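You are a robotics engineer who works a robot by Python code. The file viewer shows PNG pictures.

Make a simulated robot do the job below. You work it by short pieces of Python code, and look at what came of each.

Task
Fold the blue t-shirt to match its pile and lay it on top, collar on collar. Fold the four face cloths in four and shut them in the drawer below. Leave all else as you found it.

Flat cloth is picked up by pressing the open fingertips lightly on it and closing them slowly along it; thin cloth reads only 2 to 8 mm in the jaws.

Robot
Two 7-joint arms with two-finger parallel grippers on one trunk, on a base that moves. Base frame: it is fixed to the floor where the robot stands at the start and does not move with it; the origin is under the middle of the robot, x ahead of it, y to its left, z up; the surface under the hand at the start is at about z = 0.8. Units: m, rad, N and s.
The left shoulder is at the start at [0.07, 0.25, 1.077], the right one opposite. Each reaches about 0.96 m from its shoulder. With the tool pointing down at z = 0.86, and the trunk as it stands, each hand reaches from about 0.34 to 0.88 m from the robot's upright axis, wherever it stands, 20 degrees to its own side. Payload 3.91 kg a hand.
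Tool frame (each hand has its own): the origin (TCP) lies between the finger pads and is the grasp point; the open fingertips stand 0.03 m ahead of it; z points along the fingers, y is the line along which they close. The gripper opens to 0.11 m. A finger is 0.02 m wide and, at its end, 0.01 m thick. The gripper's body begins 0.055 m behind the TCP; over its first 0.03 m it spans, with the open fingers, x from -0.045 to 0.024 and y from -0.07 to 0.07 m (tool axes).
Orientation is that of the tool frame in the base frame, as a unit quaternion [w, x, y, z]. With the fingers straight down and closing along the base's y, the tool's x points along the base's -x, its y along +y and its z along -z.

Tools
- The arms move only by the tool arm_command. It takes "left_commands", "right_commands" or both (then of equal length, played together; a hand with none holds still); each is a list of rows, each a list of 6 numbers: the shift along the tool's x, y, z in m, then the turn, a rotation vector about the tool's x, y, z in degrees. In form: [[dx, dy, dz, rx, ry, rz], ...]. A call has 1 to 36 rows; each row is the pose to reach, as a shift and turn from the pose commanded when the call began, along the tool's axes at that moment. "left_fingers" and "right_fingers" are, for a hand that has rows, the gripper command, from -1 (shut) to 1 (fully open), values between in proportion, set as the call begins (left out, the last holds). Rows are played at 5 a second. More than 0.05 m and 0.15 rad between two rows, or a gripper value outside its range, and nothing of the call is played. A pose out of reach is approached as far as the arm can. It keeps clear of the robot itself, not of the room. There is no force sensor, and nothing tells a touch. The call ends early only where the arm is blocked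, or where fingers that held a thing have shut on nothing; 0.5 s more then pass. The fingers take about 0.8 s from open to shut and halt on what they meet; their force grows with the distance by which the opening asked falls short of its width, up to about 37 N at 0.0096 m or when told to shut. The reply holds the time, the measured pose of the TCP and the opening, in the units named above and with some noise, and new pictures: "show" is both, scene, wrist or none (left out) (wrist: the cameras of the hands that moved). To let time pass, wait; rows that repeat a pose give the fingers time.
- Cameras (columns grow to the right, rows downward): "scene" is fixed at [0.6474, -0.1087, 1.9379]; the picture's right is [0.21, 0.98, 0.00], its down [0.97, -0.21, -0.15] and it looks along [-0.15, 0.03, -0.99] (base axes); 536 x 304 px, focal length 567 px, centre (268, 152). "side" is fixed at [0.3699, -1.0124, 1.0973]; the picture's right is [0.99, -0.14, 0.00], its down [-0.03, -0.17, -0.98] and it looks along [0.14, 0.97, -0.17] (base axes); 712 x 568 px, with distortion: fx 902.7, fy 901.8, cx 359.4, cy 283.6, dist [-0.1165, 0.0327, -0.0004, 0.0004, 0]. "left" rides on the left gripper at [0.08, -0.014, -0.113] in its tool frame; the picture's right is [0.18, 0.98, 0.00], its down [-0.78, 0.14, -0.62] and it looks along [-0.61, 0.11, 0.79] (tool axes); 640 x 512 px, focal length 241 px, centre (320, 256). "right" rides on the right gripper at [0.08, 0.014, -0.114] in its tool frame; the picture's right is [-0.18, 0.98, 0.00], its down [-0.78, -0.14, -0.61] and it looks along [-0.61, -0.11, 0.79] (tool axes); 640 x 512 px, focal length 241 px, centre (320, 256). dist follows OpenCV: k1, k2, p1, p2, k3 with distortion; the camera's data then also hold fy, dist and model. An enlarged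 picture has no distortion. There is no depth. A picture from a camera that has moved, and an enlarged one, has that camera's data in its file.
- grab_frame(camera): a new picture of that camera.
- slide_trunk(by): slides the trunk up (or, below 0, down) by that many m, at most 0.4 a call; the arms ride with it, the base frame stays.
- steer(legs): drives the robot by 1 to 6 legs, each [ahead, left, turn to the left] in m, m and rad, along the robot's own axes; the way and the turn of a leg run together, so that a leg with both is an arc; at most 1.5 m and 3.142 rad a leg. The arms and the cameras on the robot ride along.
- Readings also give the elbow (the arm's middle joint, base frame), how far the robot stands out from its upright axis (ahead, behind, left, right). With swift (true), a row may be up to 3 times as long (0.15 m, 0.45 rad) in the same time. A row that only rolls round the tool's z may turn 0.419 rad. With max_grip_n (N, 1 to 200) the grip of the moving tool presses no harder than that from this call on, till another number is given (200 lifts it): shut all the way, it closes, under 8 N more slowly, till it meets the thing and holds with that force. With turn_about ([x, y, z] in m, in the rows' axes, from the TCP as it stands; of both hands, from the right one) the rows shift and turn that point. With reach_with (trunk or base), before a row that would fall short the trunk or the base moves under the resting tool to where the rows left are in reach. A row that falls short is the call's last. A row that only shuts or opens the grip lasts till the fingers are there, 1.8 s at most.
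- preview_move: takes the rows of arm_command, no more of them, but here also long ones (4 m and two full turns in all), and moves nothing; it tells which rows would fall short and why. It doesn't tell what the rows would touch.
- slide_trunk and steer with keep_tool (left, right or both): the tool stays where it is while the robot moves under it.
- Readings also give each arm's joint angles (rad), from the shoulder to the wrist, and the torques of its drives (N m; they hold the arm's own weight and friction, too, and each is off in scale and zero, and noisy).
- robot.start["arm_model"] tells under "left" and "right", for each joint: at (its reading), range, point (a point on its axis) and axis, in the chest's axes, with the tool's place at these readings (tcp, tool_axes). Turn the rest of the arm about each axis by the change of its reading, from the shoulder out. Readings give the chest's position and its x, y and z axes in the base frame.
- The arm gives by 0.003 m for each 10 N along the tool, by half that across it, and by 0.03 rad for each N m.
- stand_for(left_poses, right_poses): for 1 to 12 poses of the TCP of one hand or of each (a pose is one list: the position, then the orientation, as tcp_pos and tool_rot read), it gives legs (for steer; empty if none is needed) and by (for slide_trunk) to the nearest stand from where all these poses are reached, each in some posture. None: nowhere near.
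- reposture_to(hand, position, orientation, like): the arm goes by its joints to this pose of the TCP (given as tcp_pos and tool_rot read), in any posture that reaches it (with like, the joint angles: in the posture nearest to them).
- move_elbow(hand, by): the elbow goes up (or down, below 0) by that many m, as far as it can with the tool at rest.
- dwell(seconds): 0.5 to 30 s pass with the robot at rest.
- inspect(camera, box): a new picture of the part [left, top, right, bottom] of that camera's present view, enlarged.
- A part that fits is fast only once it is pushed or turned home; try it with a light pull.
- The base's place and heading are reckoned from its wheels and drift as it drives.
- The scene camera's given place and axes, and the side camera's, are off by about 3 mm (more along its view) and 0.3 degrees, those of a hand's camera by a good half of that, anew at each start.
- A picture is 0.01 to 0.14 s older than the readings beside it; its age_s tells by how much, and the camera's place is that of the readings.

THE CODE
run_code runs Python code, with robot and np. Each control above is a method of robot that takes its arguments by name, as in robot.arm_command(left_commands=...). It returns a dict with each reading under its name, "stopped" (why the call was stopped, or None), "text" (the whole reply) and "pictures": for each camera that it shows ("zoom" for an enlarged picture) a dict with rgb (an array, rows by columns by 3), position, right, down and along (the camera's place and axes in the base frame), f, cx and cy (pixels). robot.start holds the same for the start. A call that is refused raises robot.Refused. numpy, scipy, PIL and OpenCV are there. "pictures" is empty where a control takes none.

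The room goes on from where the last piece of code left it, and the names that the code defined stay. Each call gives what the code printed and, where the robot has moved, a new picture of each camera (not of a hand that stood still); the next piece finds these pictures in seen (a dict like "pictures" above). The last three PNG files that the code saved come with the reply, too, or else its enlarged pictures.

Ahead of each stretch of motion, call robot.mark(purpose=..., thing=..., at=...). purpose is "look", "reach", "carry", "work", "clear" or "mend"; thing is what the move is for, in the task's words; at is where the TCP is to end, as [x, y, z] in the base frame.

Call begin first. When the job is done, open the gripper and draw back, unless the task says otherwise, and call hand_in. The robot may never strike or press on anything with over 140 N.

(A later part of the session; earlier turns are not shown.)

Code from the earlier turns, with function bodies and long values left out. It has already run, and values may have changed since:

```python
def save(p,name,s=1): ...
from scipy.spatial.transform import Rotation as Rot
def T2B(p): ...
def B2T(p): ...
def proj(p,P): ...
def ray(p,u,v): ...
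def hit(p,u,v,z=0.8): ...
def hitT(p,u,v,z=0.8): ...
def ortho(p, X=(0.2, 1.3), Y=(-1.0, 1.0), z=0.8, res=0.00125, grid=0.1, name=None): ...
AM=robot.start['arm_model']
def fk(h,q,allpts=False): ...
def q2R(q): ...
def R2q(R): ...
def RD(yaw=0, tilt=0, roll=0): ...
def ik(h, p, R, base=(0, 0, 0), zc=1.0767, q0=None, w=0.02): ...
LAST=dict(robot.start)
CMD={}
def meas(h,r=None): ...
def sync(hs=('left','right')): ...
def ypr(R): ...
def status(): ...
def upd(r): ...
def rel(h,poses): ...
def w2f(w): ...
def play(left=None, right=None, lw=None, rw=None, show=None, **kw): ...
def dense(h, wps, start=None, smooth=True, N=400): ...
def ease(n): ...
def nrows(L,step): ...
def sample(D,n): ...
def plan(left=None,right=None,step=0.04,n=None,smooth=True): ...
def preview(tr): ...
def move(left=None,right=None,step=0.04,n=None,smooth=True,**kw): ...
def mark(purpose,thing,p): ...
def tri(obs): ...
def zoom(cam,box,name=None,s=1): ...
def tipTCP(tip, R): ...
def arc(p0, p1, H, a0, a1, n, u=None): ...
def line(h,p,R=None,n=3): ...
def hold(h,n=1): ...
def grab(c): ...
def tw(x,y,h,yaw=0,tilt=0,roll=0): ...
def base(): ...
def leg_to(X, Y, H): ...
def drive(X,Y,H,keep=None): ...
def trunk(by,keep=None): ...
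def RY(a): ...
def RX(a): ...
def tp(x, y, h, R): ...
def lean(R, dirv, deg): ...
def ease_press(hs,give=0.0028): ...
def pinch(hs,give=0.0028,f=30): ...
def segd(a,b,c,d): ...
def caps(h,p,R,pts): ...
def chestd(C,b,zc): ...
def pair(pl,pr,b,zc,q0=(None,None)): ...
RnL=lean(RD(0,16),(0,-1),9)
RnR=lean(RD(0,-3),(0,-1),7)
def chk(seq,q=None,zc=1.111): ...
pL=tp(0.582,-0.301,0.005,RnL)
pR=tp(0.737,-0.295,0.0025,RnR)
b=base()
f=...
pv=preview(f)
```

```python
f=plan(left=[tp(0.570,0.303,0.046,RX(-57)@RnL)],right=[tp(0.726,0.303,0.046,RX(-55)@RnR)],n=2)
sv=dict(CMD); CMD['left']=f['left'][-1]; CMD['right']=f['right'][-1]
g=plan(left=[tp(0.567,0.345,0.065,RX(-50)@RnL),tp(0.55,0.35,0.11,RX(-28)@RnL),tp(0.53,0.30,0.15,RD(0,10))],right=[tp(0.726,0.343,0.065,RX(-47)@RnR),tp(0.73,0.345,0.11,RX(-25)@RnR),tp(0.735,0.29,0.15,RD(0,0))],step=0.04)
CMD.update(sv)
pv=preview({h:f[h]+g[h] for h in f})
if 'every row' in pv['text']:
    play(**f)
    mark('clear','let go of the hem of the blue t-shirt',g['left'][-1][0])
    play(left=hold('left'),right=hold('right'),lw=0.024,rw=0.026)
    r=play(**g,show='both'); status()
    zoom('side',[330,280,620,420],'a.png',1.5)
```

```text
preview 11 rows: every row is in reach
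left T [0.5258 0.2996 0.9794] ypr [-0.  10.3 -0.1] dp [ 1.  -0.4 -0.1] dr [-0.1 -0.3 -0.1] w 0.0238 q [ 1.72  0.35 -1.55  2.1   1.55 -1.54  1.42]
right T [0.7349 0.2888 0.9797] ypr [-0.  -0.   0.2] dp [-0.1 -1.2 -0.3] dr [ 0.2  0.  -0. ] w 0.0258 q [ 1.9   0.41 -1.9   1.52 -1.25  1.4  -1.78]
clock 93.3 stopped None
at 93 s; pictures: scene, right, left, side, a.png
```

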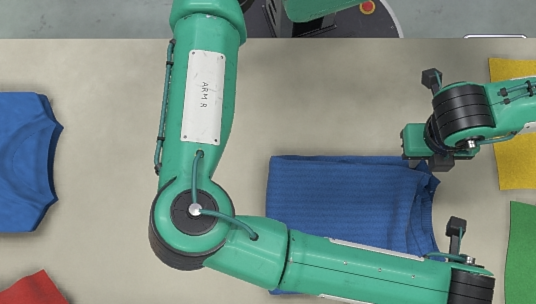

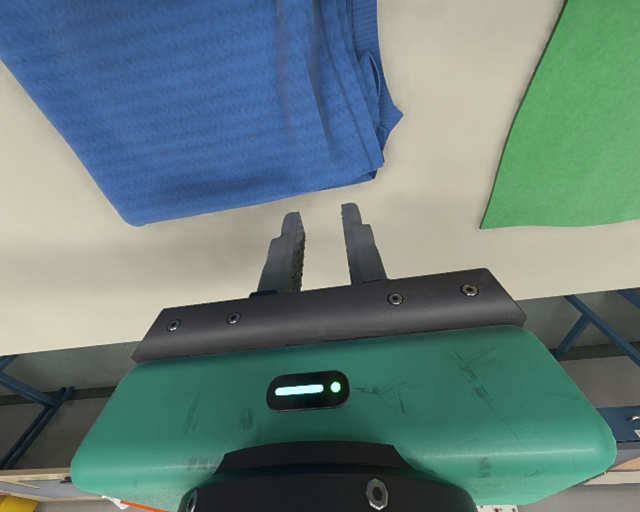

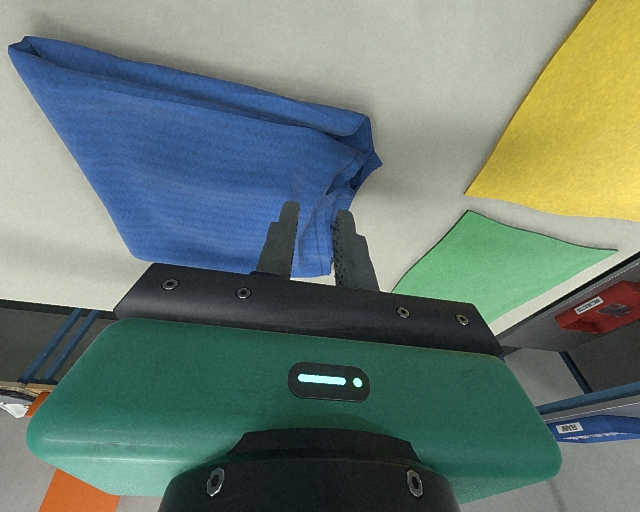

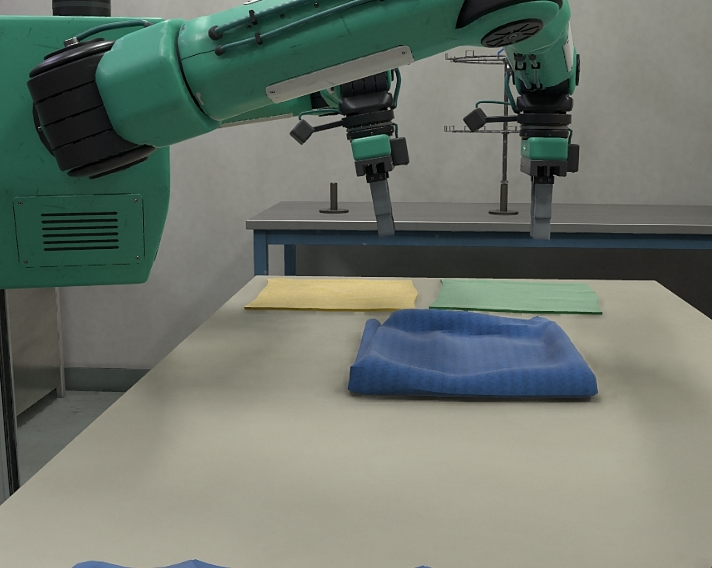

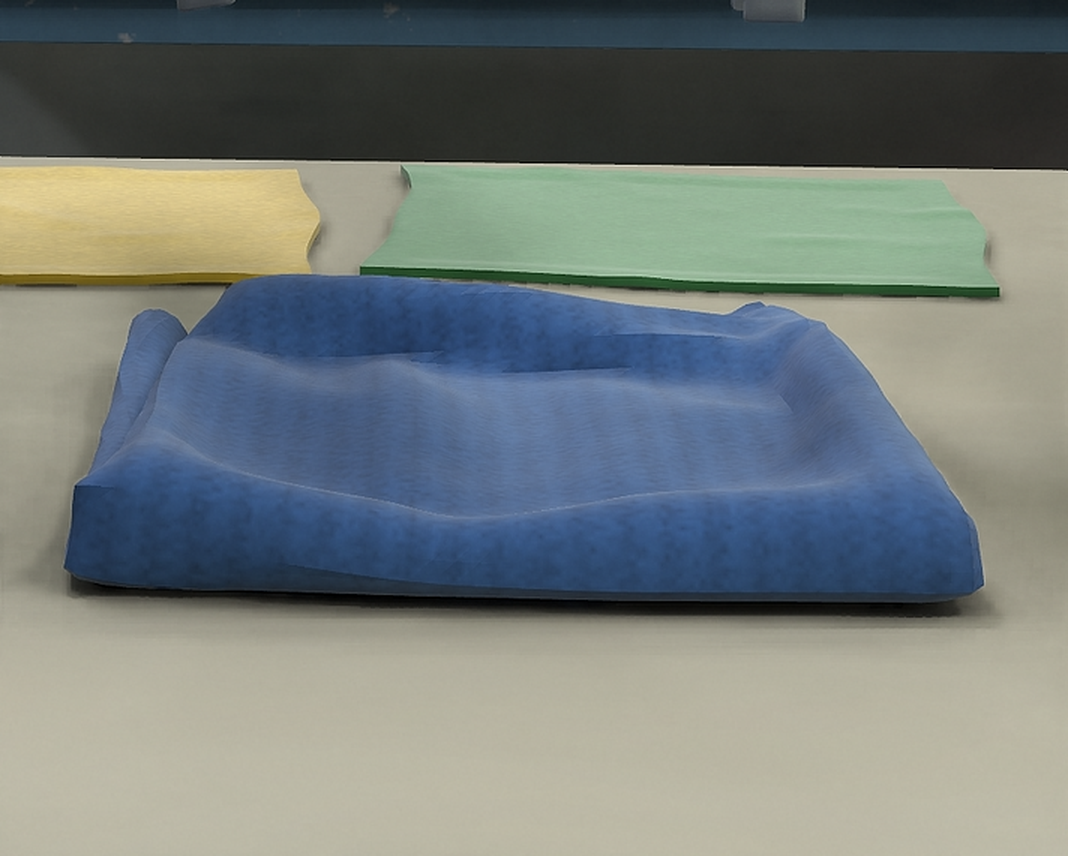

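```python
def RZ(a): return Rot.from_euler('z',a,degrees=True).as_matrix()
GX=(0.530,0.727); GC=0.6285
def packet(cx,cy,h,yaw,roll):
    # both hands on the shirt's fold; roll: lean about the fold (>0: tops toward the outer fingers' side)
    out=[]
    for x,t in ((GX[0],5),(GX[1],0)):
        R=RZ(yaw)@RX(roll)@RD(0,t); c=np.array([cx,cy,0])+RZ(yaw)@np.array([x-GC,0,0])
        out.append(tp(c[0],c[1],h,R))
    return out
print(packet(0.6285,0.055,0.014,0,22)[0][1][:,2], packet(0.512,-0.71,0.075,-180,-50)[0][1][:,2])
q0=(np.array(LAST['left_joint angles']),np.array(LAST['right_joint angles']))
for bA,bB,zc in [((0.08,-0.05,12),(-0.02,-0.50,-25),1.28),((0.08,-0.08,12),(0.0,-0.52,-20),1.30)]:
    print('---')
    yB=-180-(bB[2]-bA[2])
    # place under which the swing ends, seen from stand A
    cB=np.array([0.51,-0.33,0]); cA=np.array([bA[0],bA[1],0])+RZ(bA[2]-bB[2])@(cB-np.array([bB[0],bB[1],0])); print(cA,yB)
    seq=[(*packet(GC,0.055,0.014,0,22),bA,zc),(*packet(GC,0.12,0.22,0,10),bA,zc),(*packet(GC,0.17,0.39,0,0),bA,zc)]
    for u in (0.25,0.5,0.75,1): seq.append((*packet(GC+(cA[0]-GC)*u,0.17+(cA[1]-0.17)*u,0.39,yB*u,0),bA,zc))
    seq+=[(*packet(0.51,-0.33,0.39,-180,0),bB,zc),(*packet(0.51,-0.5,0.3,-180,-15),bB,zc),(*packet(0.512,-0.64,0.18,-180,-35),bB,zc),(*packet(0.512,-0.71,0.075,-180,-50),bB,zc),(*packet(0.512,-0.76,0.11,-180,-45),bB,zc)]
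    chk(seq,q0)
```

```text
[ 0.0872  0.3732 -0.9237] [-0.0872  0.7631 -0.6403]
---
[0.401  0.4047 0.    ] -143
(0.08, -0.05, 12) L [ 1.33  0.08 -2.03  1.67  1.15 -1.51  1.51] 0.0 R [ 1.34  0.36 -1.93  1.27 -1.44  0.75 -2.09] 0.0 d0.056 c0.18
(0.08, -0.05, 12) L [ 1.62  0.45 -1.75  2.04  1.42 -1.57  1.38] 0.0 R [ 1.68  0.19 -1.88  1.27 -1.31  1.17 -1.91] 0.0 d0.056 c0.15
(0.08, -0.05, 12) L [ 1.8   0.67 -1.49  2.04  1.76 -1.66  1.17] 0.0 R [ 1.88 -0.06 -1.8   0.92 -1.17  1.58 -1.99] 0.0 d0.056 c0.17
(0.08, -0.05, 12) L [ 1.76  1.01 -1.42  2.11  1.8  -1.7   0.3 ] 0.0 R [ 1.99 -0.   -1.86  1.22 -1.08  1.47 -1.17] 0.0 d0.056 c0.20
(0.08, -0.05, 12) L [ 1.71  1.18 -1.39  2.01  1.81 -1.76 -0.59] 0.0 R [ 2.14 -0.06 -1.92  1.45 -0.94  1.32 -0.36] 0.0 d0.056 c0.16
(0.08, -0.05, 12) L [ 1.69  1.22 -1.37  1.87  1.8  -1.84 -1.38] 0.0 R [ 2.32 -0.28 -1.93  1.48 -0.73  1.19  0.39] 0.0 d0.056 c0.11
(0.08, -0.05, 12) L [ 1.68  1.23 -1.36  1.84  1.77 -1.9  -2.05] 0.0 R [ 2.03 -0.37 -1.57  1.45 -1.13  1.31  1.36] 0.047 d0.056 c0.10
(-0.02, -0.5, -25) L [ 1.68  1.23 -1.36  1.84  1.77 -1.9  -2.05] 0.0 R [ 2.03 -0.37 -1.57  1.45 -1.13  1.31  1.36] 0.047 d0.056 c0.10
(-0.02, -0.5, -25) L [ 1.59  0.74 -1.52  1.67  1.63 -1.91 -1.76] 0.0 R [ 1.83  0.   -1.73  1.78 -1.26  1.12  1.27] 0.0 d0.056 c0.15
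(-0.02, -0.5, -25) L [ 1.46  0.19 -1.73  1.08  1.51 -1.98 -1.78] 0.0 R [ 1.48  0.46 -1.78  1.86 -1.29  0.87  0.78] 0.0 d0.056 c0.22
(-0.02, -0.5, -25) L [ 1.22 -0.37 -1.93  0.11  1.32 -1.93 -2.19] 0.022 R [ 1.12  0.61 -1.64  1.62 -1.06  0.89  0.19] 0.0 d0.047 c0.16
(-0.02, -0.5, -25) L [ 1.28 -0.37 -1.61  0.17  1.1  -1.93 -2.15] 0.033 R [ 1.22  0.69 -1.64  1.66 -1.09  0.97  0.24] 0.0 d0.051 c0.16
---
[0.4118 0.3514 0.    ] -148
(0.08, -0.08, 12) L [ 1.31  0.14 -2.05  1.68  1.1  -1.48  1.49] 0.0 R [ 1.31  0.27 -1.93  1.17 -1.43  0.74 -2.11] 0.0 d0.056 c0.19
(0.08, -0.08, 12) L [ 1.6   0.52 -1.79  2.05  1.38 -1.53  1.34] 0.0 R [ 1.64  0.11 -1.88  1.18 -1.32  1.16 -1.92] 0.0 d0.056 c0.16
(0.08, -0.08, 12) L [ 1.8   0.75 -1.54  2.06  1.73 -1.62  1.11] 0.0 R [ 1.84 -0.15 -1.8   0.81 -1.19  1.57 -2.01] 0.0 d0.056 c0.17
(0.08, -0.08, 12) L [ 1.76  1.05 -1.49  2.11  1.77 -1.65  0.22] 0.0 R [ 1.95 -0.04 -1.86  1.18 -1.1   1.45 -1.15] 0.0 d0.056 c0.20
(0.08, -0.08, 12) L [ 1.73  1.18 -1.46  1.99  1.79 -1.71 -0.66] 0.0 R [ 2.11 -0.07 -1.93  1.46 -0.96  1.29 -0.3 ] 0.0 d0.056 c0.17
(0.08, -0.08, 12) L [ 1.7   1.18 -1.45  1.87  1.78 -1.78 -1.43] 0.0 R [ 2.3  -0.27 -1.95  1.52 -0.76  1.15  0.47] 0.0 d0.056 c0.11
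(0.08, -0.08, 12) L [ 1.69  1.17 -1.44  1.86  1.77 -1.84 -2.07] 0.0 R [ 1.96 -0.37 -1.57  1.47 -1.19  1.36  1.47] 0.034 d0.056 c0.10
(0.0, -0.52, -20) L [ 1.69  1.17 -1.44  1.86  1.77 -1.84 -2.07] 0.0 R [ 1.96 -0.37 -1.57  1.47 -1.19  1.36  1.47] 0.034 d0.056 c0.10
(0.0, -0.52, -20) L [ 1.6   0.67 -1.59  1.69  1.63 -1.85 -1.76] 0.0 R [ 1.77  0.06 -1.72  1.88 -1.37  1.12  1.43] 0.0 d0.056 c0.13
(0.0, -0.52, -20) L [ 1.45  0.11 -1.77  1.09  1.51 -1.94 -1.78] 0.0 R [ 1.44  0.56 -1.81  1.97 -1.44  0.81  0.93] 0.0 d0.056 c0.19
(0.0, -0.52, -20) L [ 1.16 -0.37 -1.6   0.24  0.97 -1.95 -2.13] 0.024 R [ 1.05  0.72 -1.64  1.73 -1.14  0.79  0.24] 0.0 d0.052 c0.15
(0.0, -0.52, -20) L [ 1.23 -0.37 -1.57  0.32  1.04 -1.94 -2.08] 0.035 R [ 1.15  0.81 -1.64  1.78 -1.16  0.88  0.3 ] 0.0 d0.055 c0.16
at 93 s; pictures: none, as the robot has not moved
```

```python
def margin(h,q):
    lo,hi=np.array(AM[h]['range']).T; return np.minimum(q-lo,hi-q).min()
qB=(np.array([1.6,0.7,-1.55,1.7,1.6,-1.85,-1.8]),np.array([1.7,0.1,-1.7,1.8,-1.3,1.1,1.3]))
Pl=[packet(0.51,-0.43,0.39,-180,0),packet(0.512,-0.71,0.075,-180,-45),packet(0.512,-0.755,0.11,-180,-38)]
res=[]
for X,Y in [(0.0,-0.53),(0.03,-0.49),(0.06,-0.45),(-0.03,-0.58)]:
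  for H in (-18,-26,-34):
    for zc in (1.2,1.28):
        s=[];q=qB
        for pl,pr in Pl:
            o,d,cd=pair(pl,pr,(X,Y,H),zc,q); q=(o['left'][0],o['right'][0])
            s.append((round(max(o['left'][1],o['right'][1]),3),round(min(margin('left',q[0]),margin('right',q[1])),2),round(cd,2)))
        print((X,Y,H,zc),[tuple(map(float,x)) for x in s])
```

```text
(0.0, -0.53, -18, 1.2) [(0.0, 0.03, 0.12), (0.0, 0.03, 0.18), (0.002, 0.03, 0.18)]
(0.0, -0.53, -18, 1.28) [(0.0, 0.16, 0.12), (0.009, 0.03, 0.15), (0.013, 0.03, 0.16)]
(0.0, -0.53, -26, 1.2) [(0.0, 0.03, 0.09), (0.0, 0.03, 0.22), (0.0, 0.06, 0.22)]
(0.0, -0.53, -26, 1.28) [(0.0, 0.05, 0.1), (0.0, 0.05, 0.2), (0.0, 0.08, 0.2)]
(0.0, -0.53, -34, 1.2) [(0.026, 0.03, 0.06), (0.0, 0.03, 0.23), (0.0, 0.06, 0.24)]
(0.0, -0.53, -34, 1.28) [(0.034, 0.03, 0.07), (0.0, 0.04, 0.23), (0.0, 0.07, 0.24)]
(0.03, -0.49, -18, 1.2) [(0.0, 0.05, 0.1), (0.01, 0.03, 0.18), (0.019, 0.03, 0.18)]
(0.03, -0.49, -18, 1.28) [(0.0, 0.18, 0.1), (0.022, 0.03, 0.15), (0.029, 0.03, 0.16)]
(0.03, -0.49, -26, 1.2) [(0.0, 0.03, 0.08), (0.0, 0.03, 0.21), (0.0, 0.06, 0.2)]
(0.03, -0.49, -26, 1.28) [(0.0, 0.16, 0.08), (0.0, 0.04, 0.18), (0.0, 0.07, 0.18)]
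(0.03, -0.49, -34, 1.2) [(0.0, 0.03, 0.06), (0.0, 0.03, 0.22), (0.0, 0.06, 0.24)]
(0.03, -0.49, -34, 1.28) [(0.0, 0.04, 0.06), (0.0, 0.03, 0.22), (0.0, 0.07, 0.22)]
(0.06, -0.45, -18, 1.2) [(0.0, 0.09, 0.07), (0.029, 0.03, 0.17), (0.039, 0.03, 0.18)]
(0.06, -0.45, -18, 1.28) [(0.0, 0.2, 0.07), (0.04, 0.03, 0.15), (0.048, 0.03, 0.16)]
(0.06, -0.45, -26, 1.2) [(0.0, 0.07, 0.06), (0.0, 0.03, 0.19), (0.0, 0.03, 0.18)]
(0.06, -0.45, -26, 1.28) [(0.0, 0.19, 0.06), (0.004, 0.03, 0.16), (0.009, 0.03, 0.16)]
(0.06, -0.45, -34, 1.2) [(0.0, 0.04, 0.05), (0.0, 0.03, 0.22), (0.0, 0.06, 0.22)]
(0.06, -0.45, -34, 1.28) [(0.0, 0.15, 0.05), (0.0, 0.03, 0.2), (0.0, 0.07, 0.2)]
(-0.03, -0.58, -18, 1.2) [(0.0, 0.03, 0.13), (0.0, 0.03, 0.2), (0.0, 0.05, 0.2)]
(-0.03, -0.58, -18, 1.28) [(0.0, 0.04, 0.13), (0.0, 0.09, 0.18), (0.0, 0.09, 0.18)]
(-0.03, -0.58, -26, 1.2) [(0.035, 0.03, 0.09), (0.0, 0.03, 0.23), (0.0, 0.06, 0.24)]
(-0.03, -0.58, -26, 1.28) [(0.039, 0.03, 0.11), (0.0, 0.06, 0.22), (0.0, 0.08, 0.22)]
(-0.03, -0.58, -34, 1.2) [(0.072, 0.03, 0.06), (0.0, 0.12, 0.22), (0.0, 0.14, 0.24)]
(-0.03, -0.58, -34, 1.28) [(0.08, 0.03, 0.08), (0.0, 0.05, 0.22), (0.0, 0.07, 0.24)]
at 93 s; pictures: none, as the robot has not moved
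```

```python
mark('reach','the folded blue t-shirt: its fold',(0.53,0.055,0.842))
drive(0.08,-0.04,14); trunk(0.15,keep='both'); status()
pl,pr=packet(GC,0.055,0.075,0,22)
f=plan(left=[pl],right=[pr],step=0.04)
pv=preview(f)
if 'every row' in pv['text']:
    r=play(**f,lw=0.062,rw=0.062,show='both'); status(); L5=r['pictures']
    ortho(L5['left'],X=(0.42,0.8),Y=(-0.08,0.25),z=0.818,res=0.0004,grid=0.02,name='a.png')
    ortho(L5['right'],X=(0.55,0.9),Y=(-0.08,0.25),z=0.818,res=0.0004,grid=0.02,name='b.png')
```

```text
base [ 0.0811 -0.041  14.0537] None
chest [0.0772, -0.057, 1.2598] None
left T [0.5119 0.058  0.9782] ypr [-4.5 10.2 -0.1] dp [0. 0. 0.] dr [0. 0. 0.] w 0.0238 q [ 1.5   0.34 -1.77  2.08  1.22 -1.39  1.47]
right T [0.7189 0.0305 0.9785] ypr [-4.5  0.1  0.1] dp [0. 0. 0.] dr [0. 0. 0.] w 0.0258 q [ 1.7   0.38 -2.    1.51 -1.42  1.2  -1.74]
clock 98.0 stopped None
preview 6 rows: every row is in reach
left T [0.5269 0.0427 0.9042] ypr [-2.   4.7 22.1] dp [-0.5 -1.1  1.5] dr [ 0.  -0.1 -0.1] w 0.0618 q [ 1.44  0.06 -1.92  1.78  1.25 -1.63  1.53]
right T [0.7271 0.0432 0.9036] ypr [-0.3 -0.2 22. ] dp [ 0.1 -0.5  0.8] dr [ 0.   0.2 -0.3] w 0.0618 q [ 1.48  0.5  -1.91  1.5  -1.47  0.82 -1.95]
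clock 99.7 stopped None
at 100 s; pictures: scene, right, left, side, a.png, b.png
```

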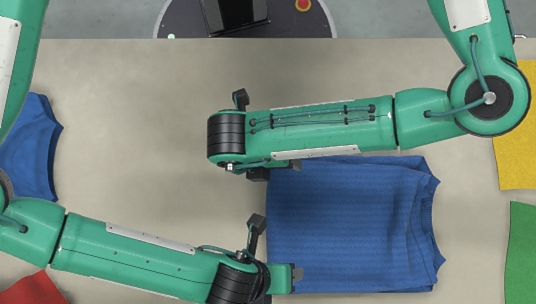

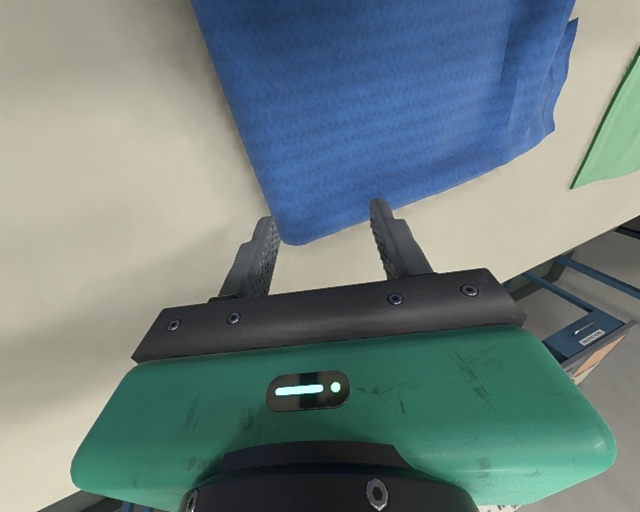

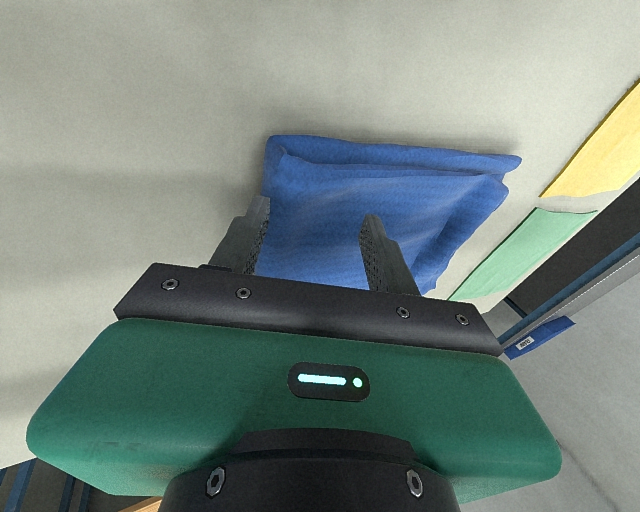

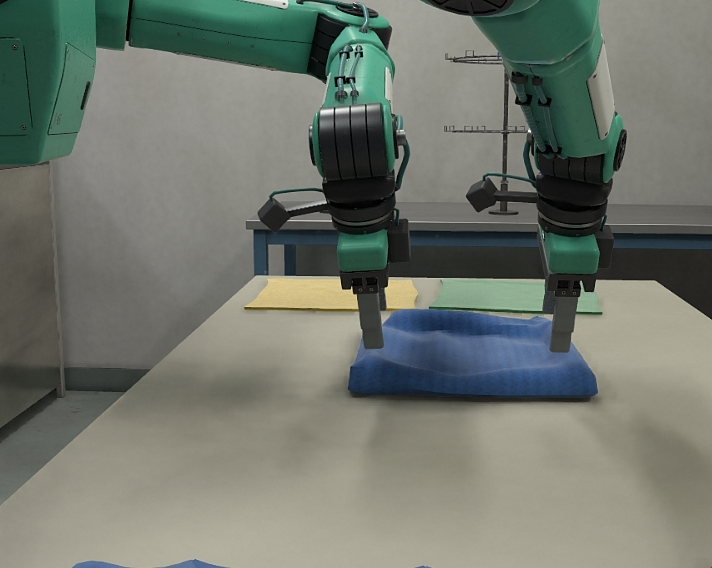

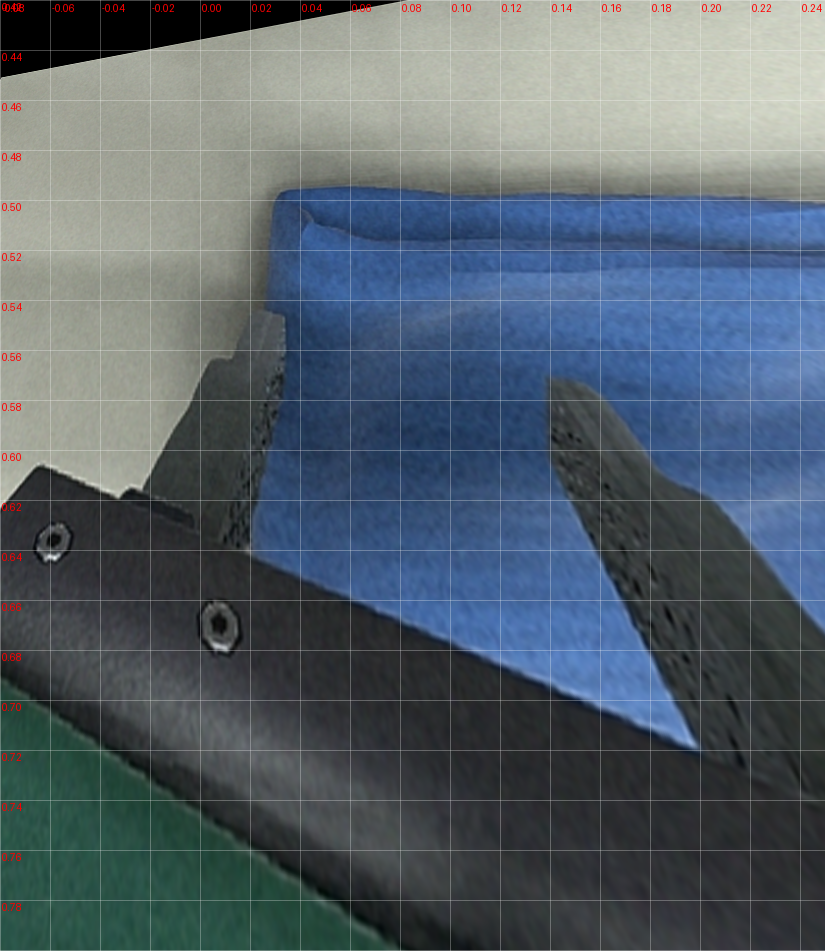

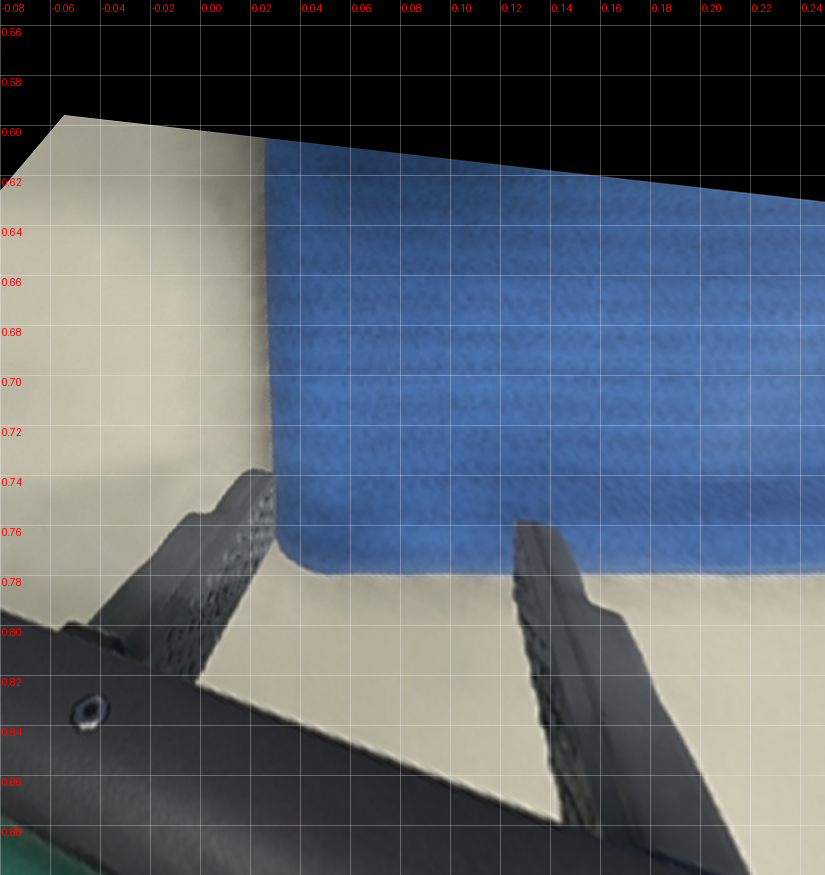

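```python
GX=(0.533,0.730); GC=0.6315
a=packet(GC,0.049,0.04,0,22); b=packet(GC,0.056,0.015,0,22)
r=move(left=[a[0],b[0]],right=[a[1],b[1]],n=5); status()
zoom('side',[330,280,620,420],'a.png',1.5)
```

```text
left T [0.5302 0.0432 0.8459] ypr [-2.   4.9 21.8] dp [-0.2 -1.6  3.2] dr [-0.3 -0.2 -0.2] w 0.0615 q [ 1.36  0.04 -1.99  1.69  1.18 -1.55  1.51]
right T [0.7304 0.0431 0.8469] ypr [-0.   0.1 21.8] dp [ 0.4 -1.6  4.1] dr [-0.2 -0.1 -0. ] w 0.0618 q [ 1.4   0.46 -1.94  1.4  -1.48  0.76 -2.01]
clock 101.2 stopped None
at 101 s; pictures: scene, right, left, side, a.png
```

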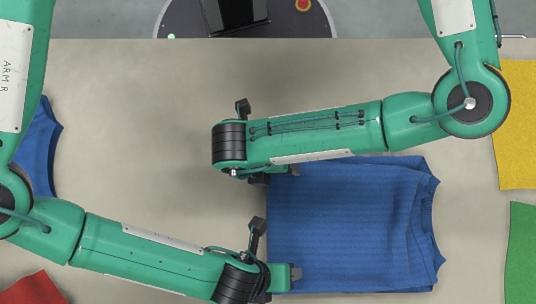

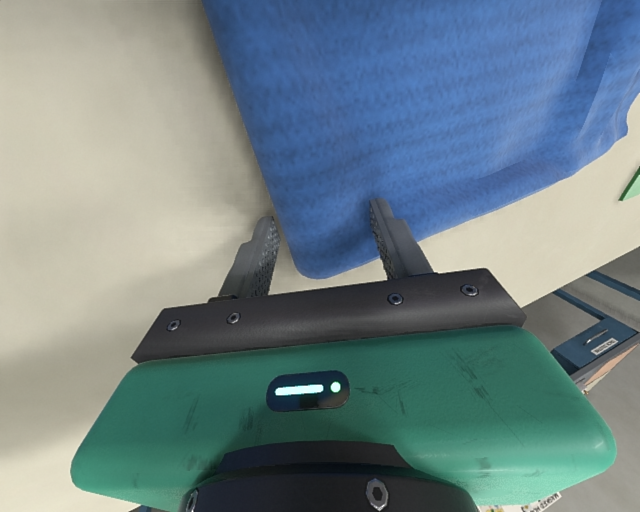

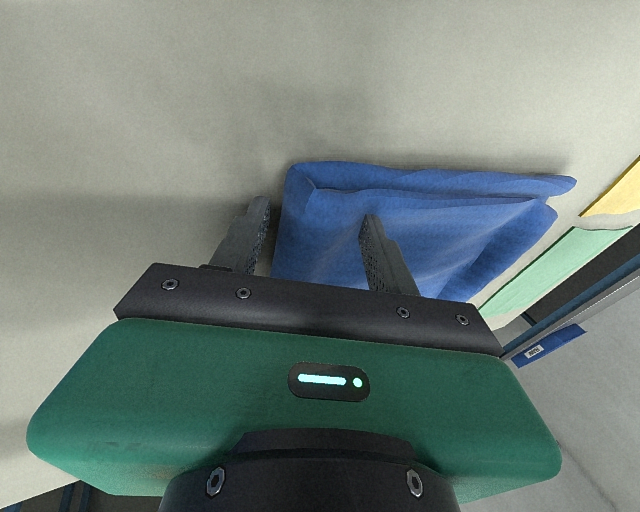

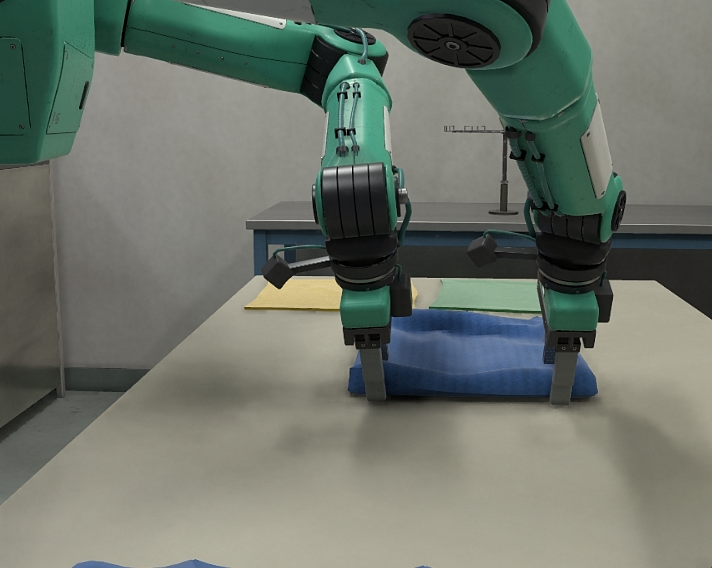

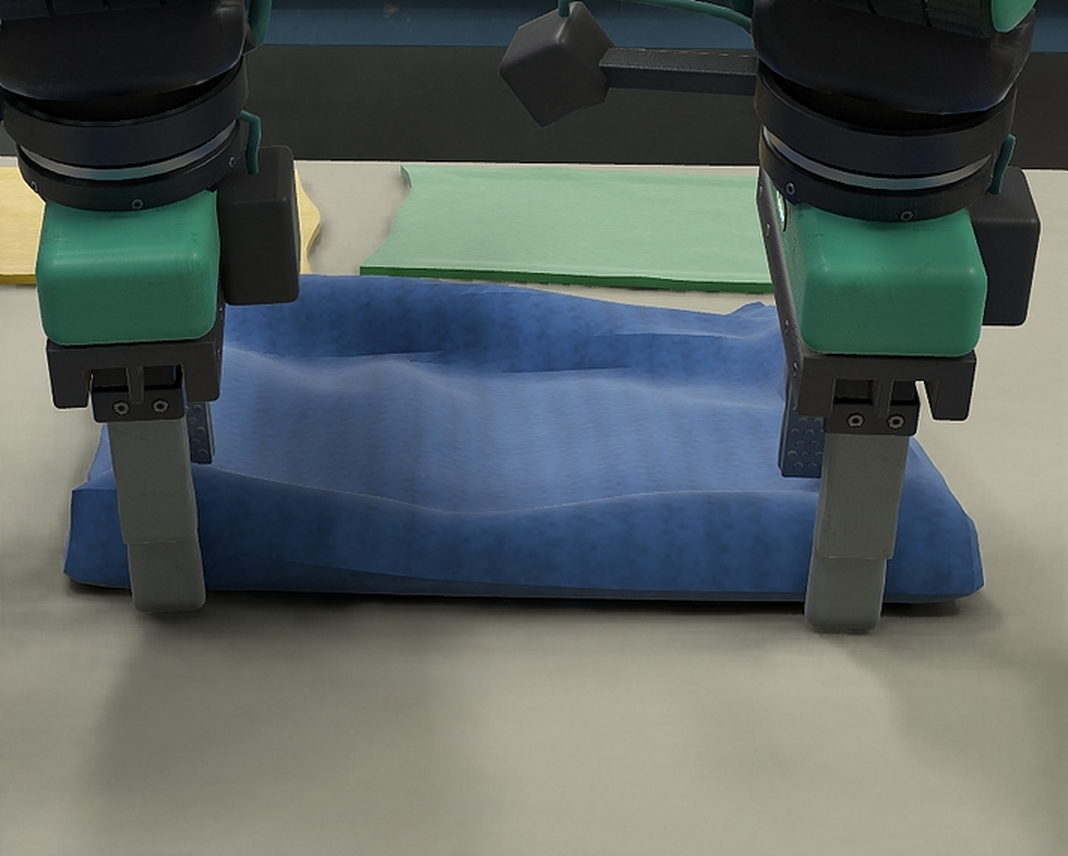

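```python
tr={h:line(h,CMD[h][0]+[0,0.010,0.0005],n=4)+[(CMD[h][0]+[0,0.010,0.0005],CMD[h][1])]*3 for h in ('left','right')}
play(**tr,lw=0,rw=0,max_grip_n=7)
play(left=hold('left'),right=hold('right'),lw=0,rw=0,max_grip_n=30); status()
zoom('side',[330,280,620,420],'a.png',1.5); zoom('left',[230,130,410,274],'b.png'); zoom('right',[230,130,410,274],'c.png')
```

```text
left T [0.5297 0.0541 0.8451] ypr [-2.   4.6 22.3] dp [-0.7 -0.7  1.9] dr [ 0.2  0.1 -0.1] w 0.0096 q [ 1.36  0.06 -2.    1.7   1.17 -1.56  1.51]
right T [0.7303 0.055  0.8462] ypr [ 0.1 -0.2 22.4] dp [0.3 0.2 2.9] dr [0.4 0.2 0.1] w 0.0096 q [ 1.4   0.44 -1.93  1.38 -1.48  0.76 -2.01]
clock 104.1 stopped None
at 105 s; pictures: scene, right, left, side, a.png, b.png, c.png
```

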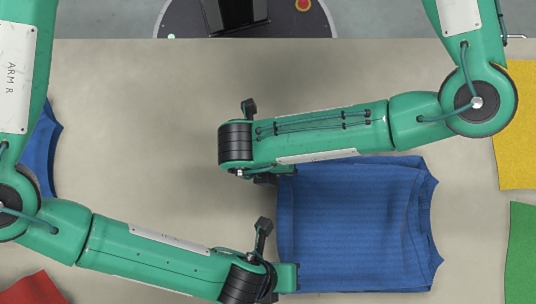

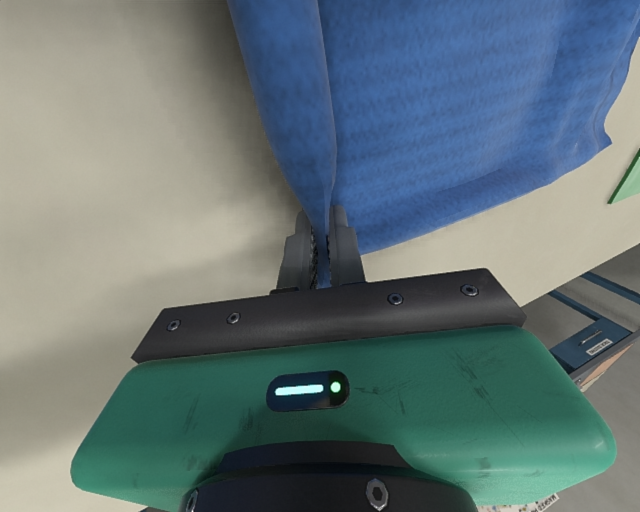

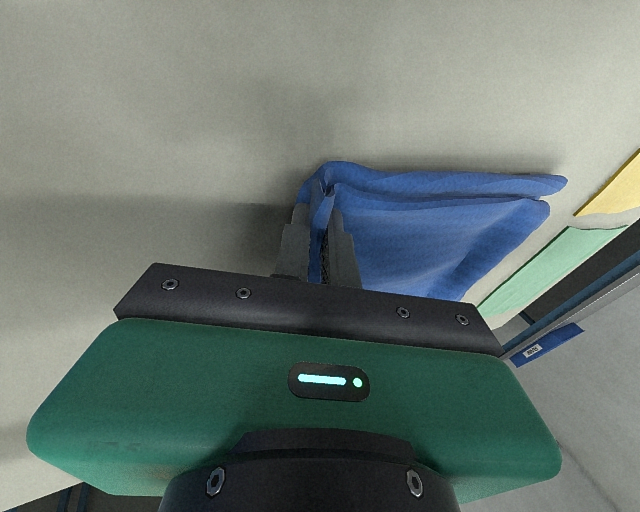

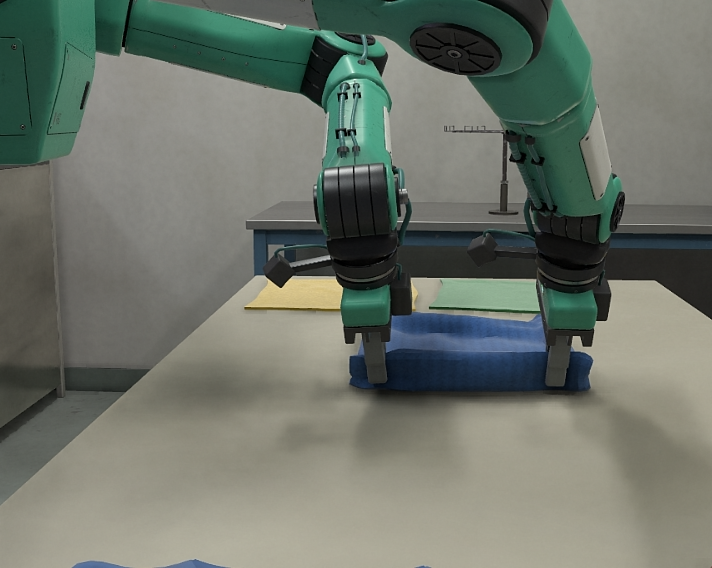

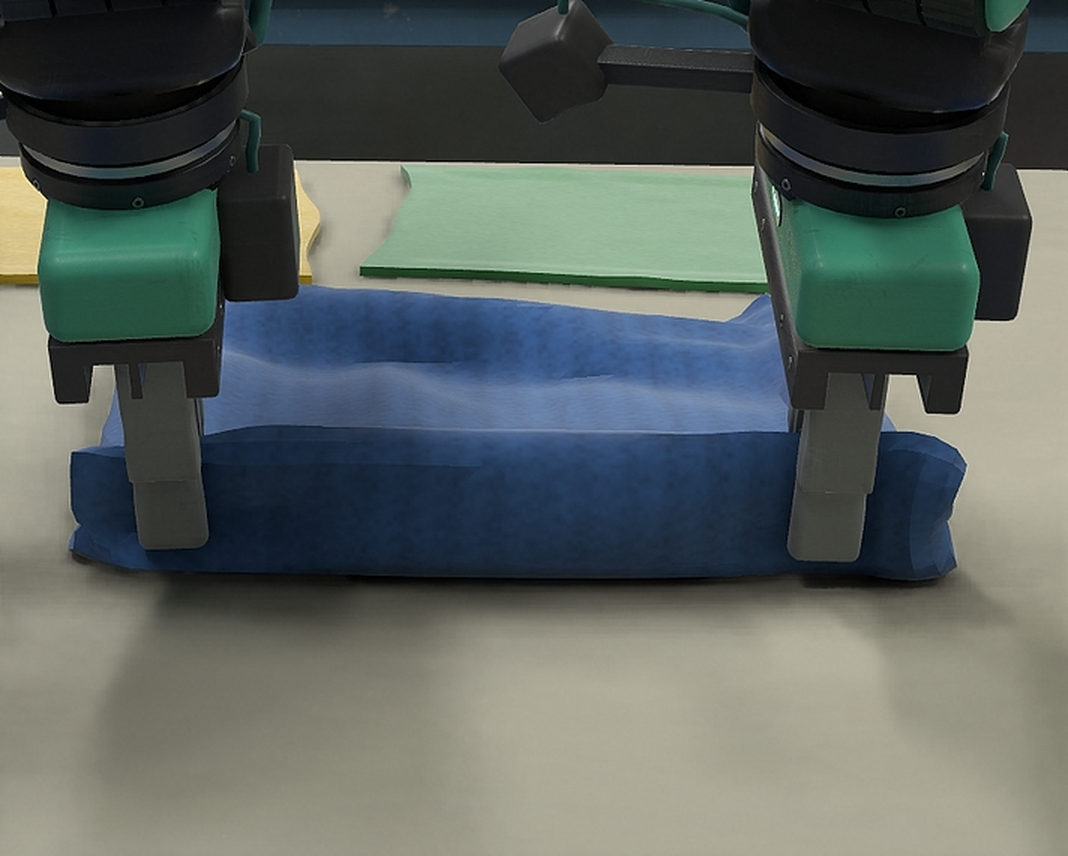

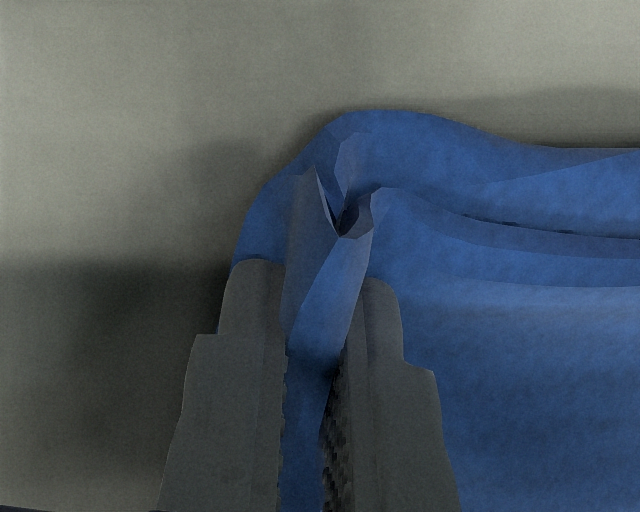

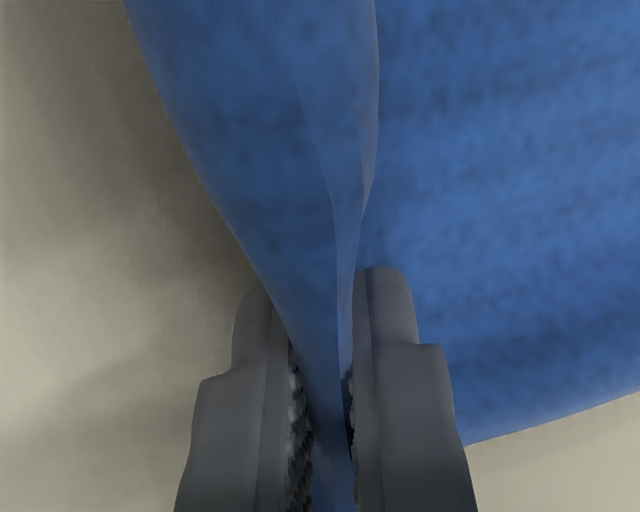

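```python
W=[packet(GC,0.068,0.09,0,20),packet(GC,0.10,0.22,0,12),packet(GC-0.01,0.16,0.385,0,0)]
f=plan(left=[w[0] for w in W],right=[w[1] for w in W],step=0.028)
pv=preview(f)
if 'every row' in pv['text']:
    mark('carry','the folded blue t-shirt to its pile',(0.61,-0.73,0.90))
    r=play(**f,show='both'); status()
```

```text
preview 16 rows: every row is in reach
left T [0.5192 0.1604 1.2158] ypr [ 0.1  4.9 -0.2] dp [-1.2  0.4  0.9] dr [-0.2  0.1  0.1] w 0.0081 q [ 1.81  0.58 -1.43  2.04  1.79 -1.69  1.24]
right T [0.7202 0.159  1.2168] ypr [ 0.1 -0.   0. ] dp [ 0.2 -1.   1.8] dr [0.  0.  0.1] w 0.0081 q [ 1.95  0.08 -1.8   1.12 -1.15  1.56 -1.9 ]
clock 109.0 stopped None
at 110 s; pictures: scene, right, left, side
```

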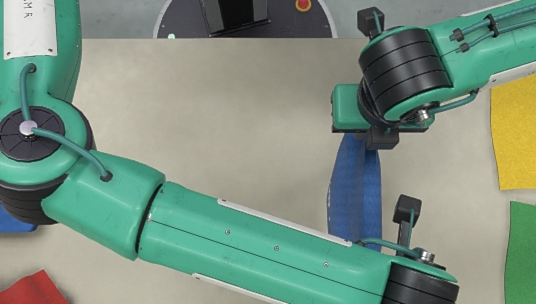

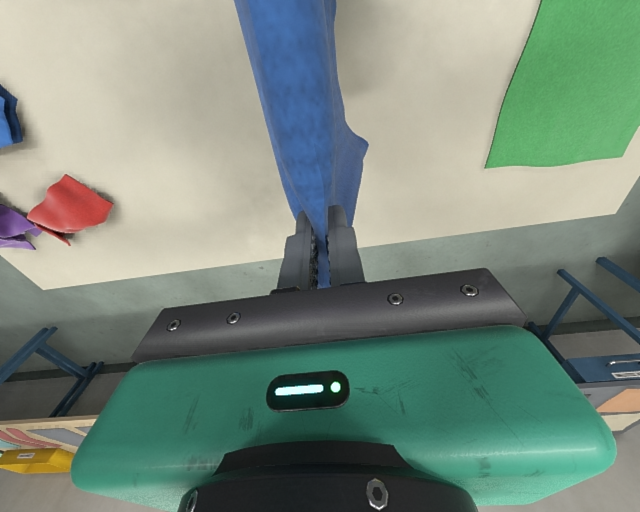

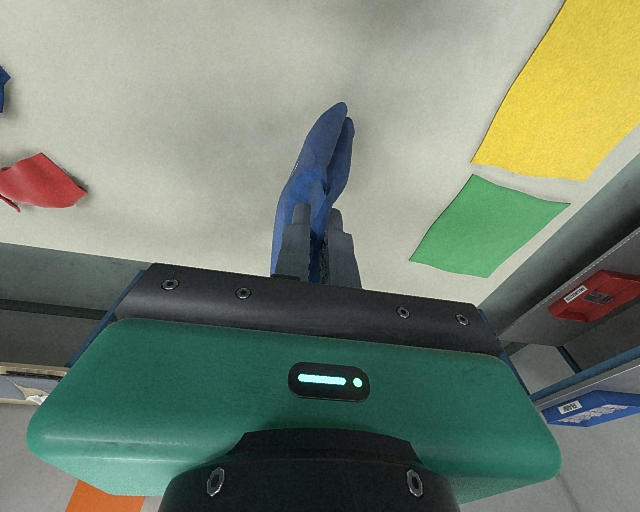

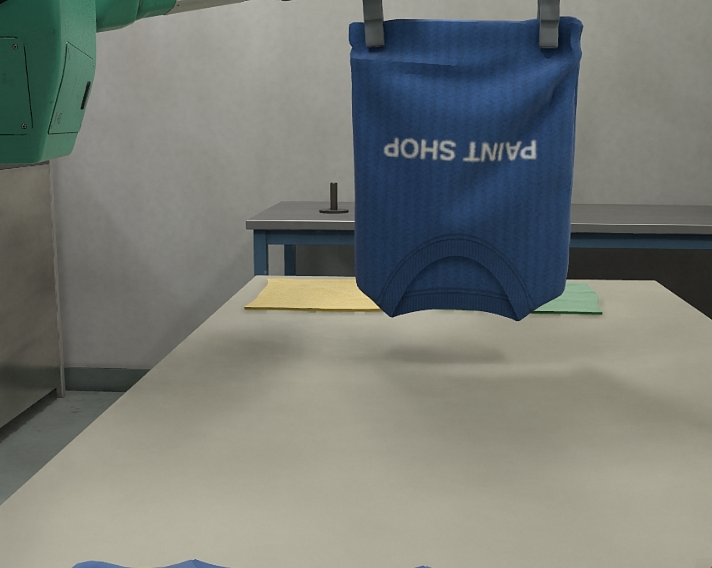

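```python
bA=base(); bB=(0.01,-0.51,-25)
yB=-180-(bB[2]-bA[2])
cB=np.array([0.515,-0.425,0]); cA=np.array([bA[0],bA[1],0])+RZ(bA[2]-bB[2])@(cB-np.array([bB[0],bB[1],0])); print(cA,yB)
c0=np.array([GC-0.01,0.16]); n=24
W=[packet(*(c0+(cA[:2]-c0)*u),0.385+0.005*u,yB*u,0) for u in ease(n)]
f={'left':[w[0] for w in W],'right':[w[1] for w in W]}
pv=preview(f)
if 'every row' in pv['text']:
    r=play(**f); status()
    if not r['stopped']:
        drive(*bB); status()
```

```text
[0.4197 0.3434 0.    ] -140.9463362812358
preview 24 rows: every row is in reach
left T [0.4977 0.4074 1.2204] ypr [-140.9    4.9    0.3] dp [-0.6  0.2  0.5] dr [-0.1 -0.2  0.1] w 0.0075 q [ 1.75  1.07 -1.38  1.89  1.85 -1.89 -1.82]
right T [0.3431 0.2815 1.2217] ypr [-140.8    0.1    0.1] dp [-0.2  0.1  1.7] dr [-0.2  0.1  0.2] w 0.0078 q [ 2.16 -0.29 -1.61  1.55 -0.99  1.39  1.34]
clock 116.2 stopped None
base [  0.0077  -0.5074 -24.3918] None
left T [ 0.6116 -0.4174  1.2209] ypr [-179.7    4.9    0.1] dp [0. 0. 0.] dr [0. 0. 0.] w 0.0075 q [ 1.75  1.07 -1.38  1.89  1.85 -1.89 -1.82]
right T [ 0.4122 -0.419   1.2221] ypr [-179.5    0.1    0. ] dp [0. 0. 0.] dr [0. 0. 0.] w 0.0078 q [ 2.16 -0.29 -1.61  1.55 -0.99  1.39  1.34]
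clock 119.7 stopped None
at 120 s; pictures: scene, right, left, side
```

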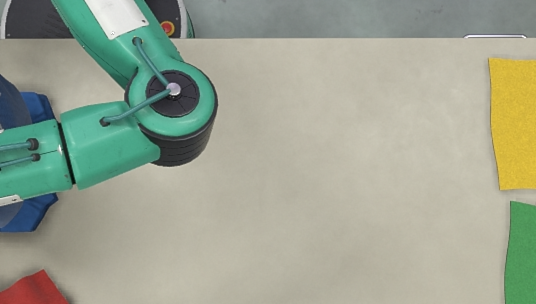

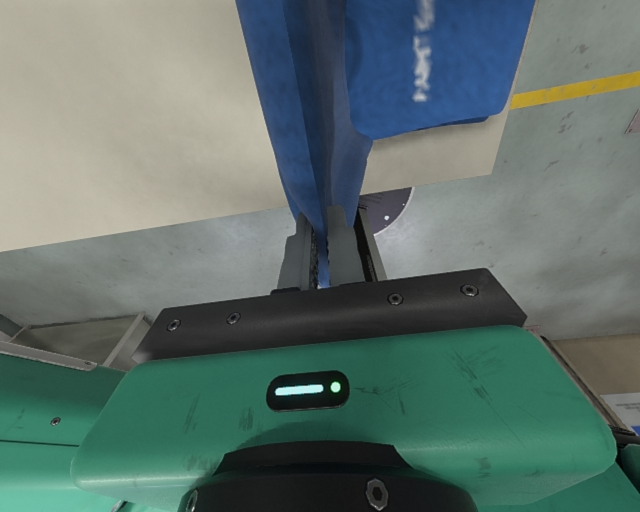

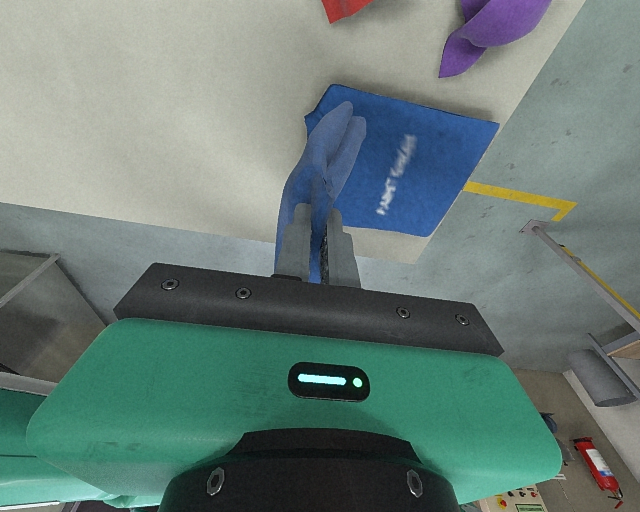

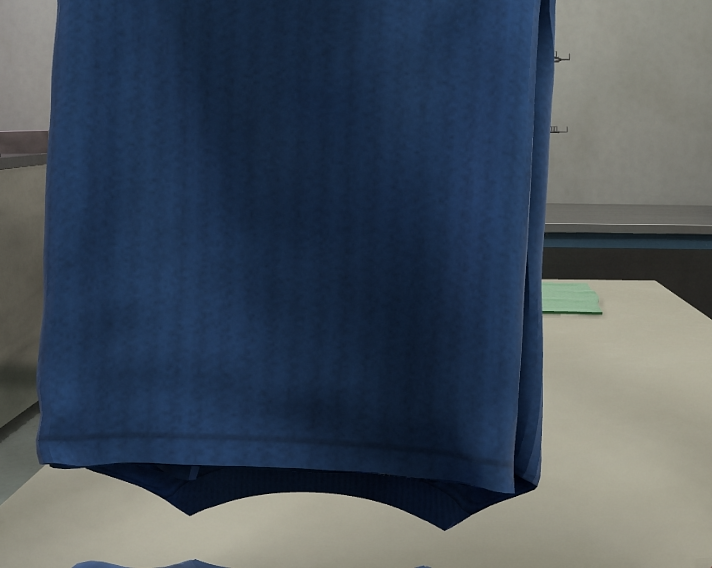

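```python
L6=dict(seen)
ortho(L6['left'],X=(0.2,1.0),Y=(-0.85,-0.3),z=0.838,res=0.0008,grid=0.05,name='a.png')
ortho(L6['right'],X=(0.2,0.7),Y=(-0.85,-0.3),z=0.838,res=0.0006,grid=0.05,name='b.png')
def hitY(p,u,v,Y):
    d=B2T(ray(p,u,v)); o=B2T(p['position']); return o+d*(Y-o[1])/d[1]
for uv in [(190,515),(445,530),(38,462),(540,487),(515,493)]: print(uv,hitY(L6['side'],*uv,-0.415))
print('pile tip',hitY(L6['side'],196,559,-0.39))
print('table corner',hitT(L6['left'],416,264),hitT(L6['right'],491,175))
print('red corner',hitT(L6['left'],331,23,0.805),hitT(L6['scene'],44,269.5,0.805))
```

```text
(190, 515) [ 0.4409 -0.415   0.8668]
(445, 530) [ 0.5934 -0.415   0.8628]
(38, 462) [ 0.3474 -0.415   0.8968]
(540, 487) [ 0.6477 -0.415   0.8911]
(515, 493) [ 0.6334 -0.415   0.8871]
pile tip [ 0.4365 -0.39    0.8248]
table corner [ 0.2432 -0.7784  0.8   ] [ 0.2397 -0.7766  0.8   ]
red corner [ 0.7136 -0.4085  0.805 ] [ 0.7173 -0.4059  0.805 ]
at 120 s; pictures: a.png, b.png
```

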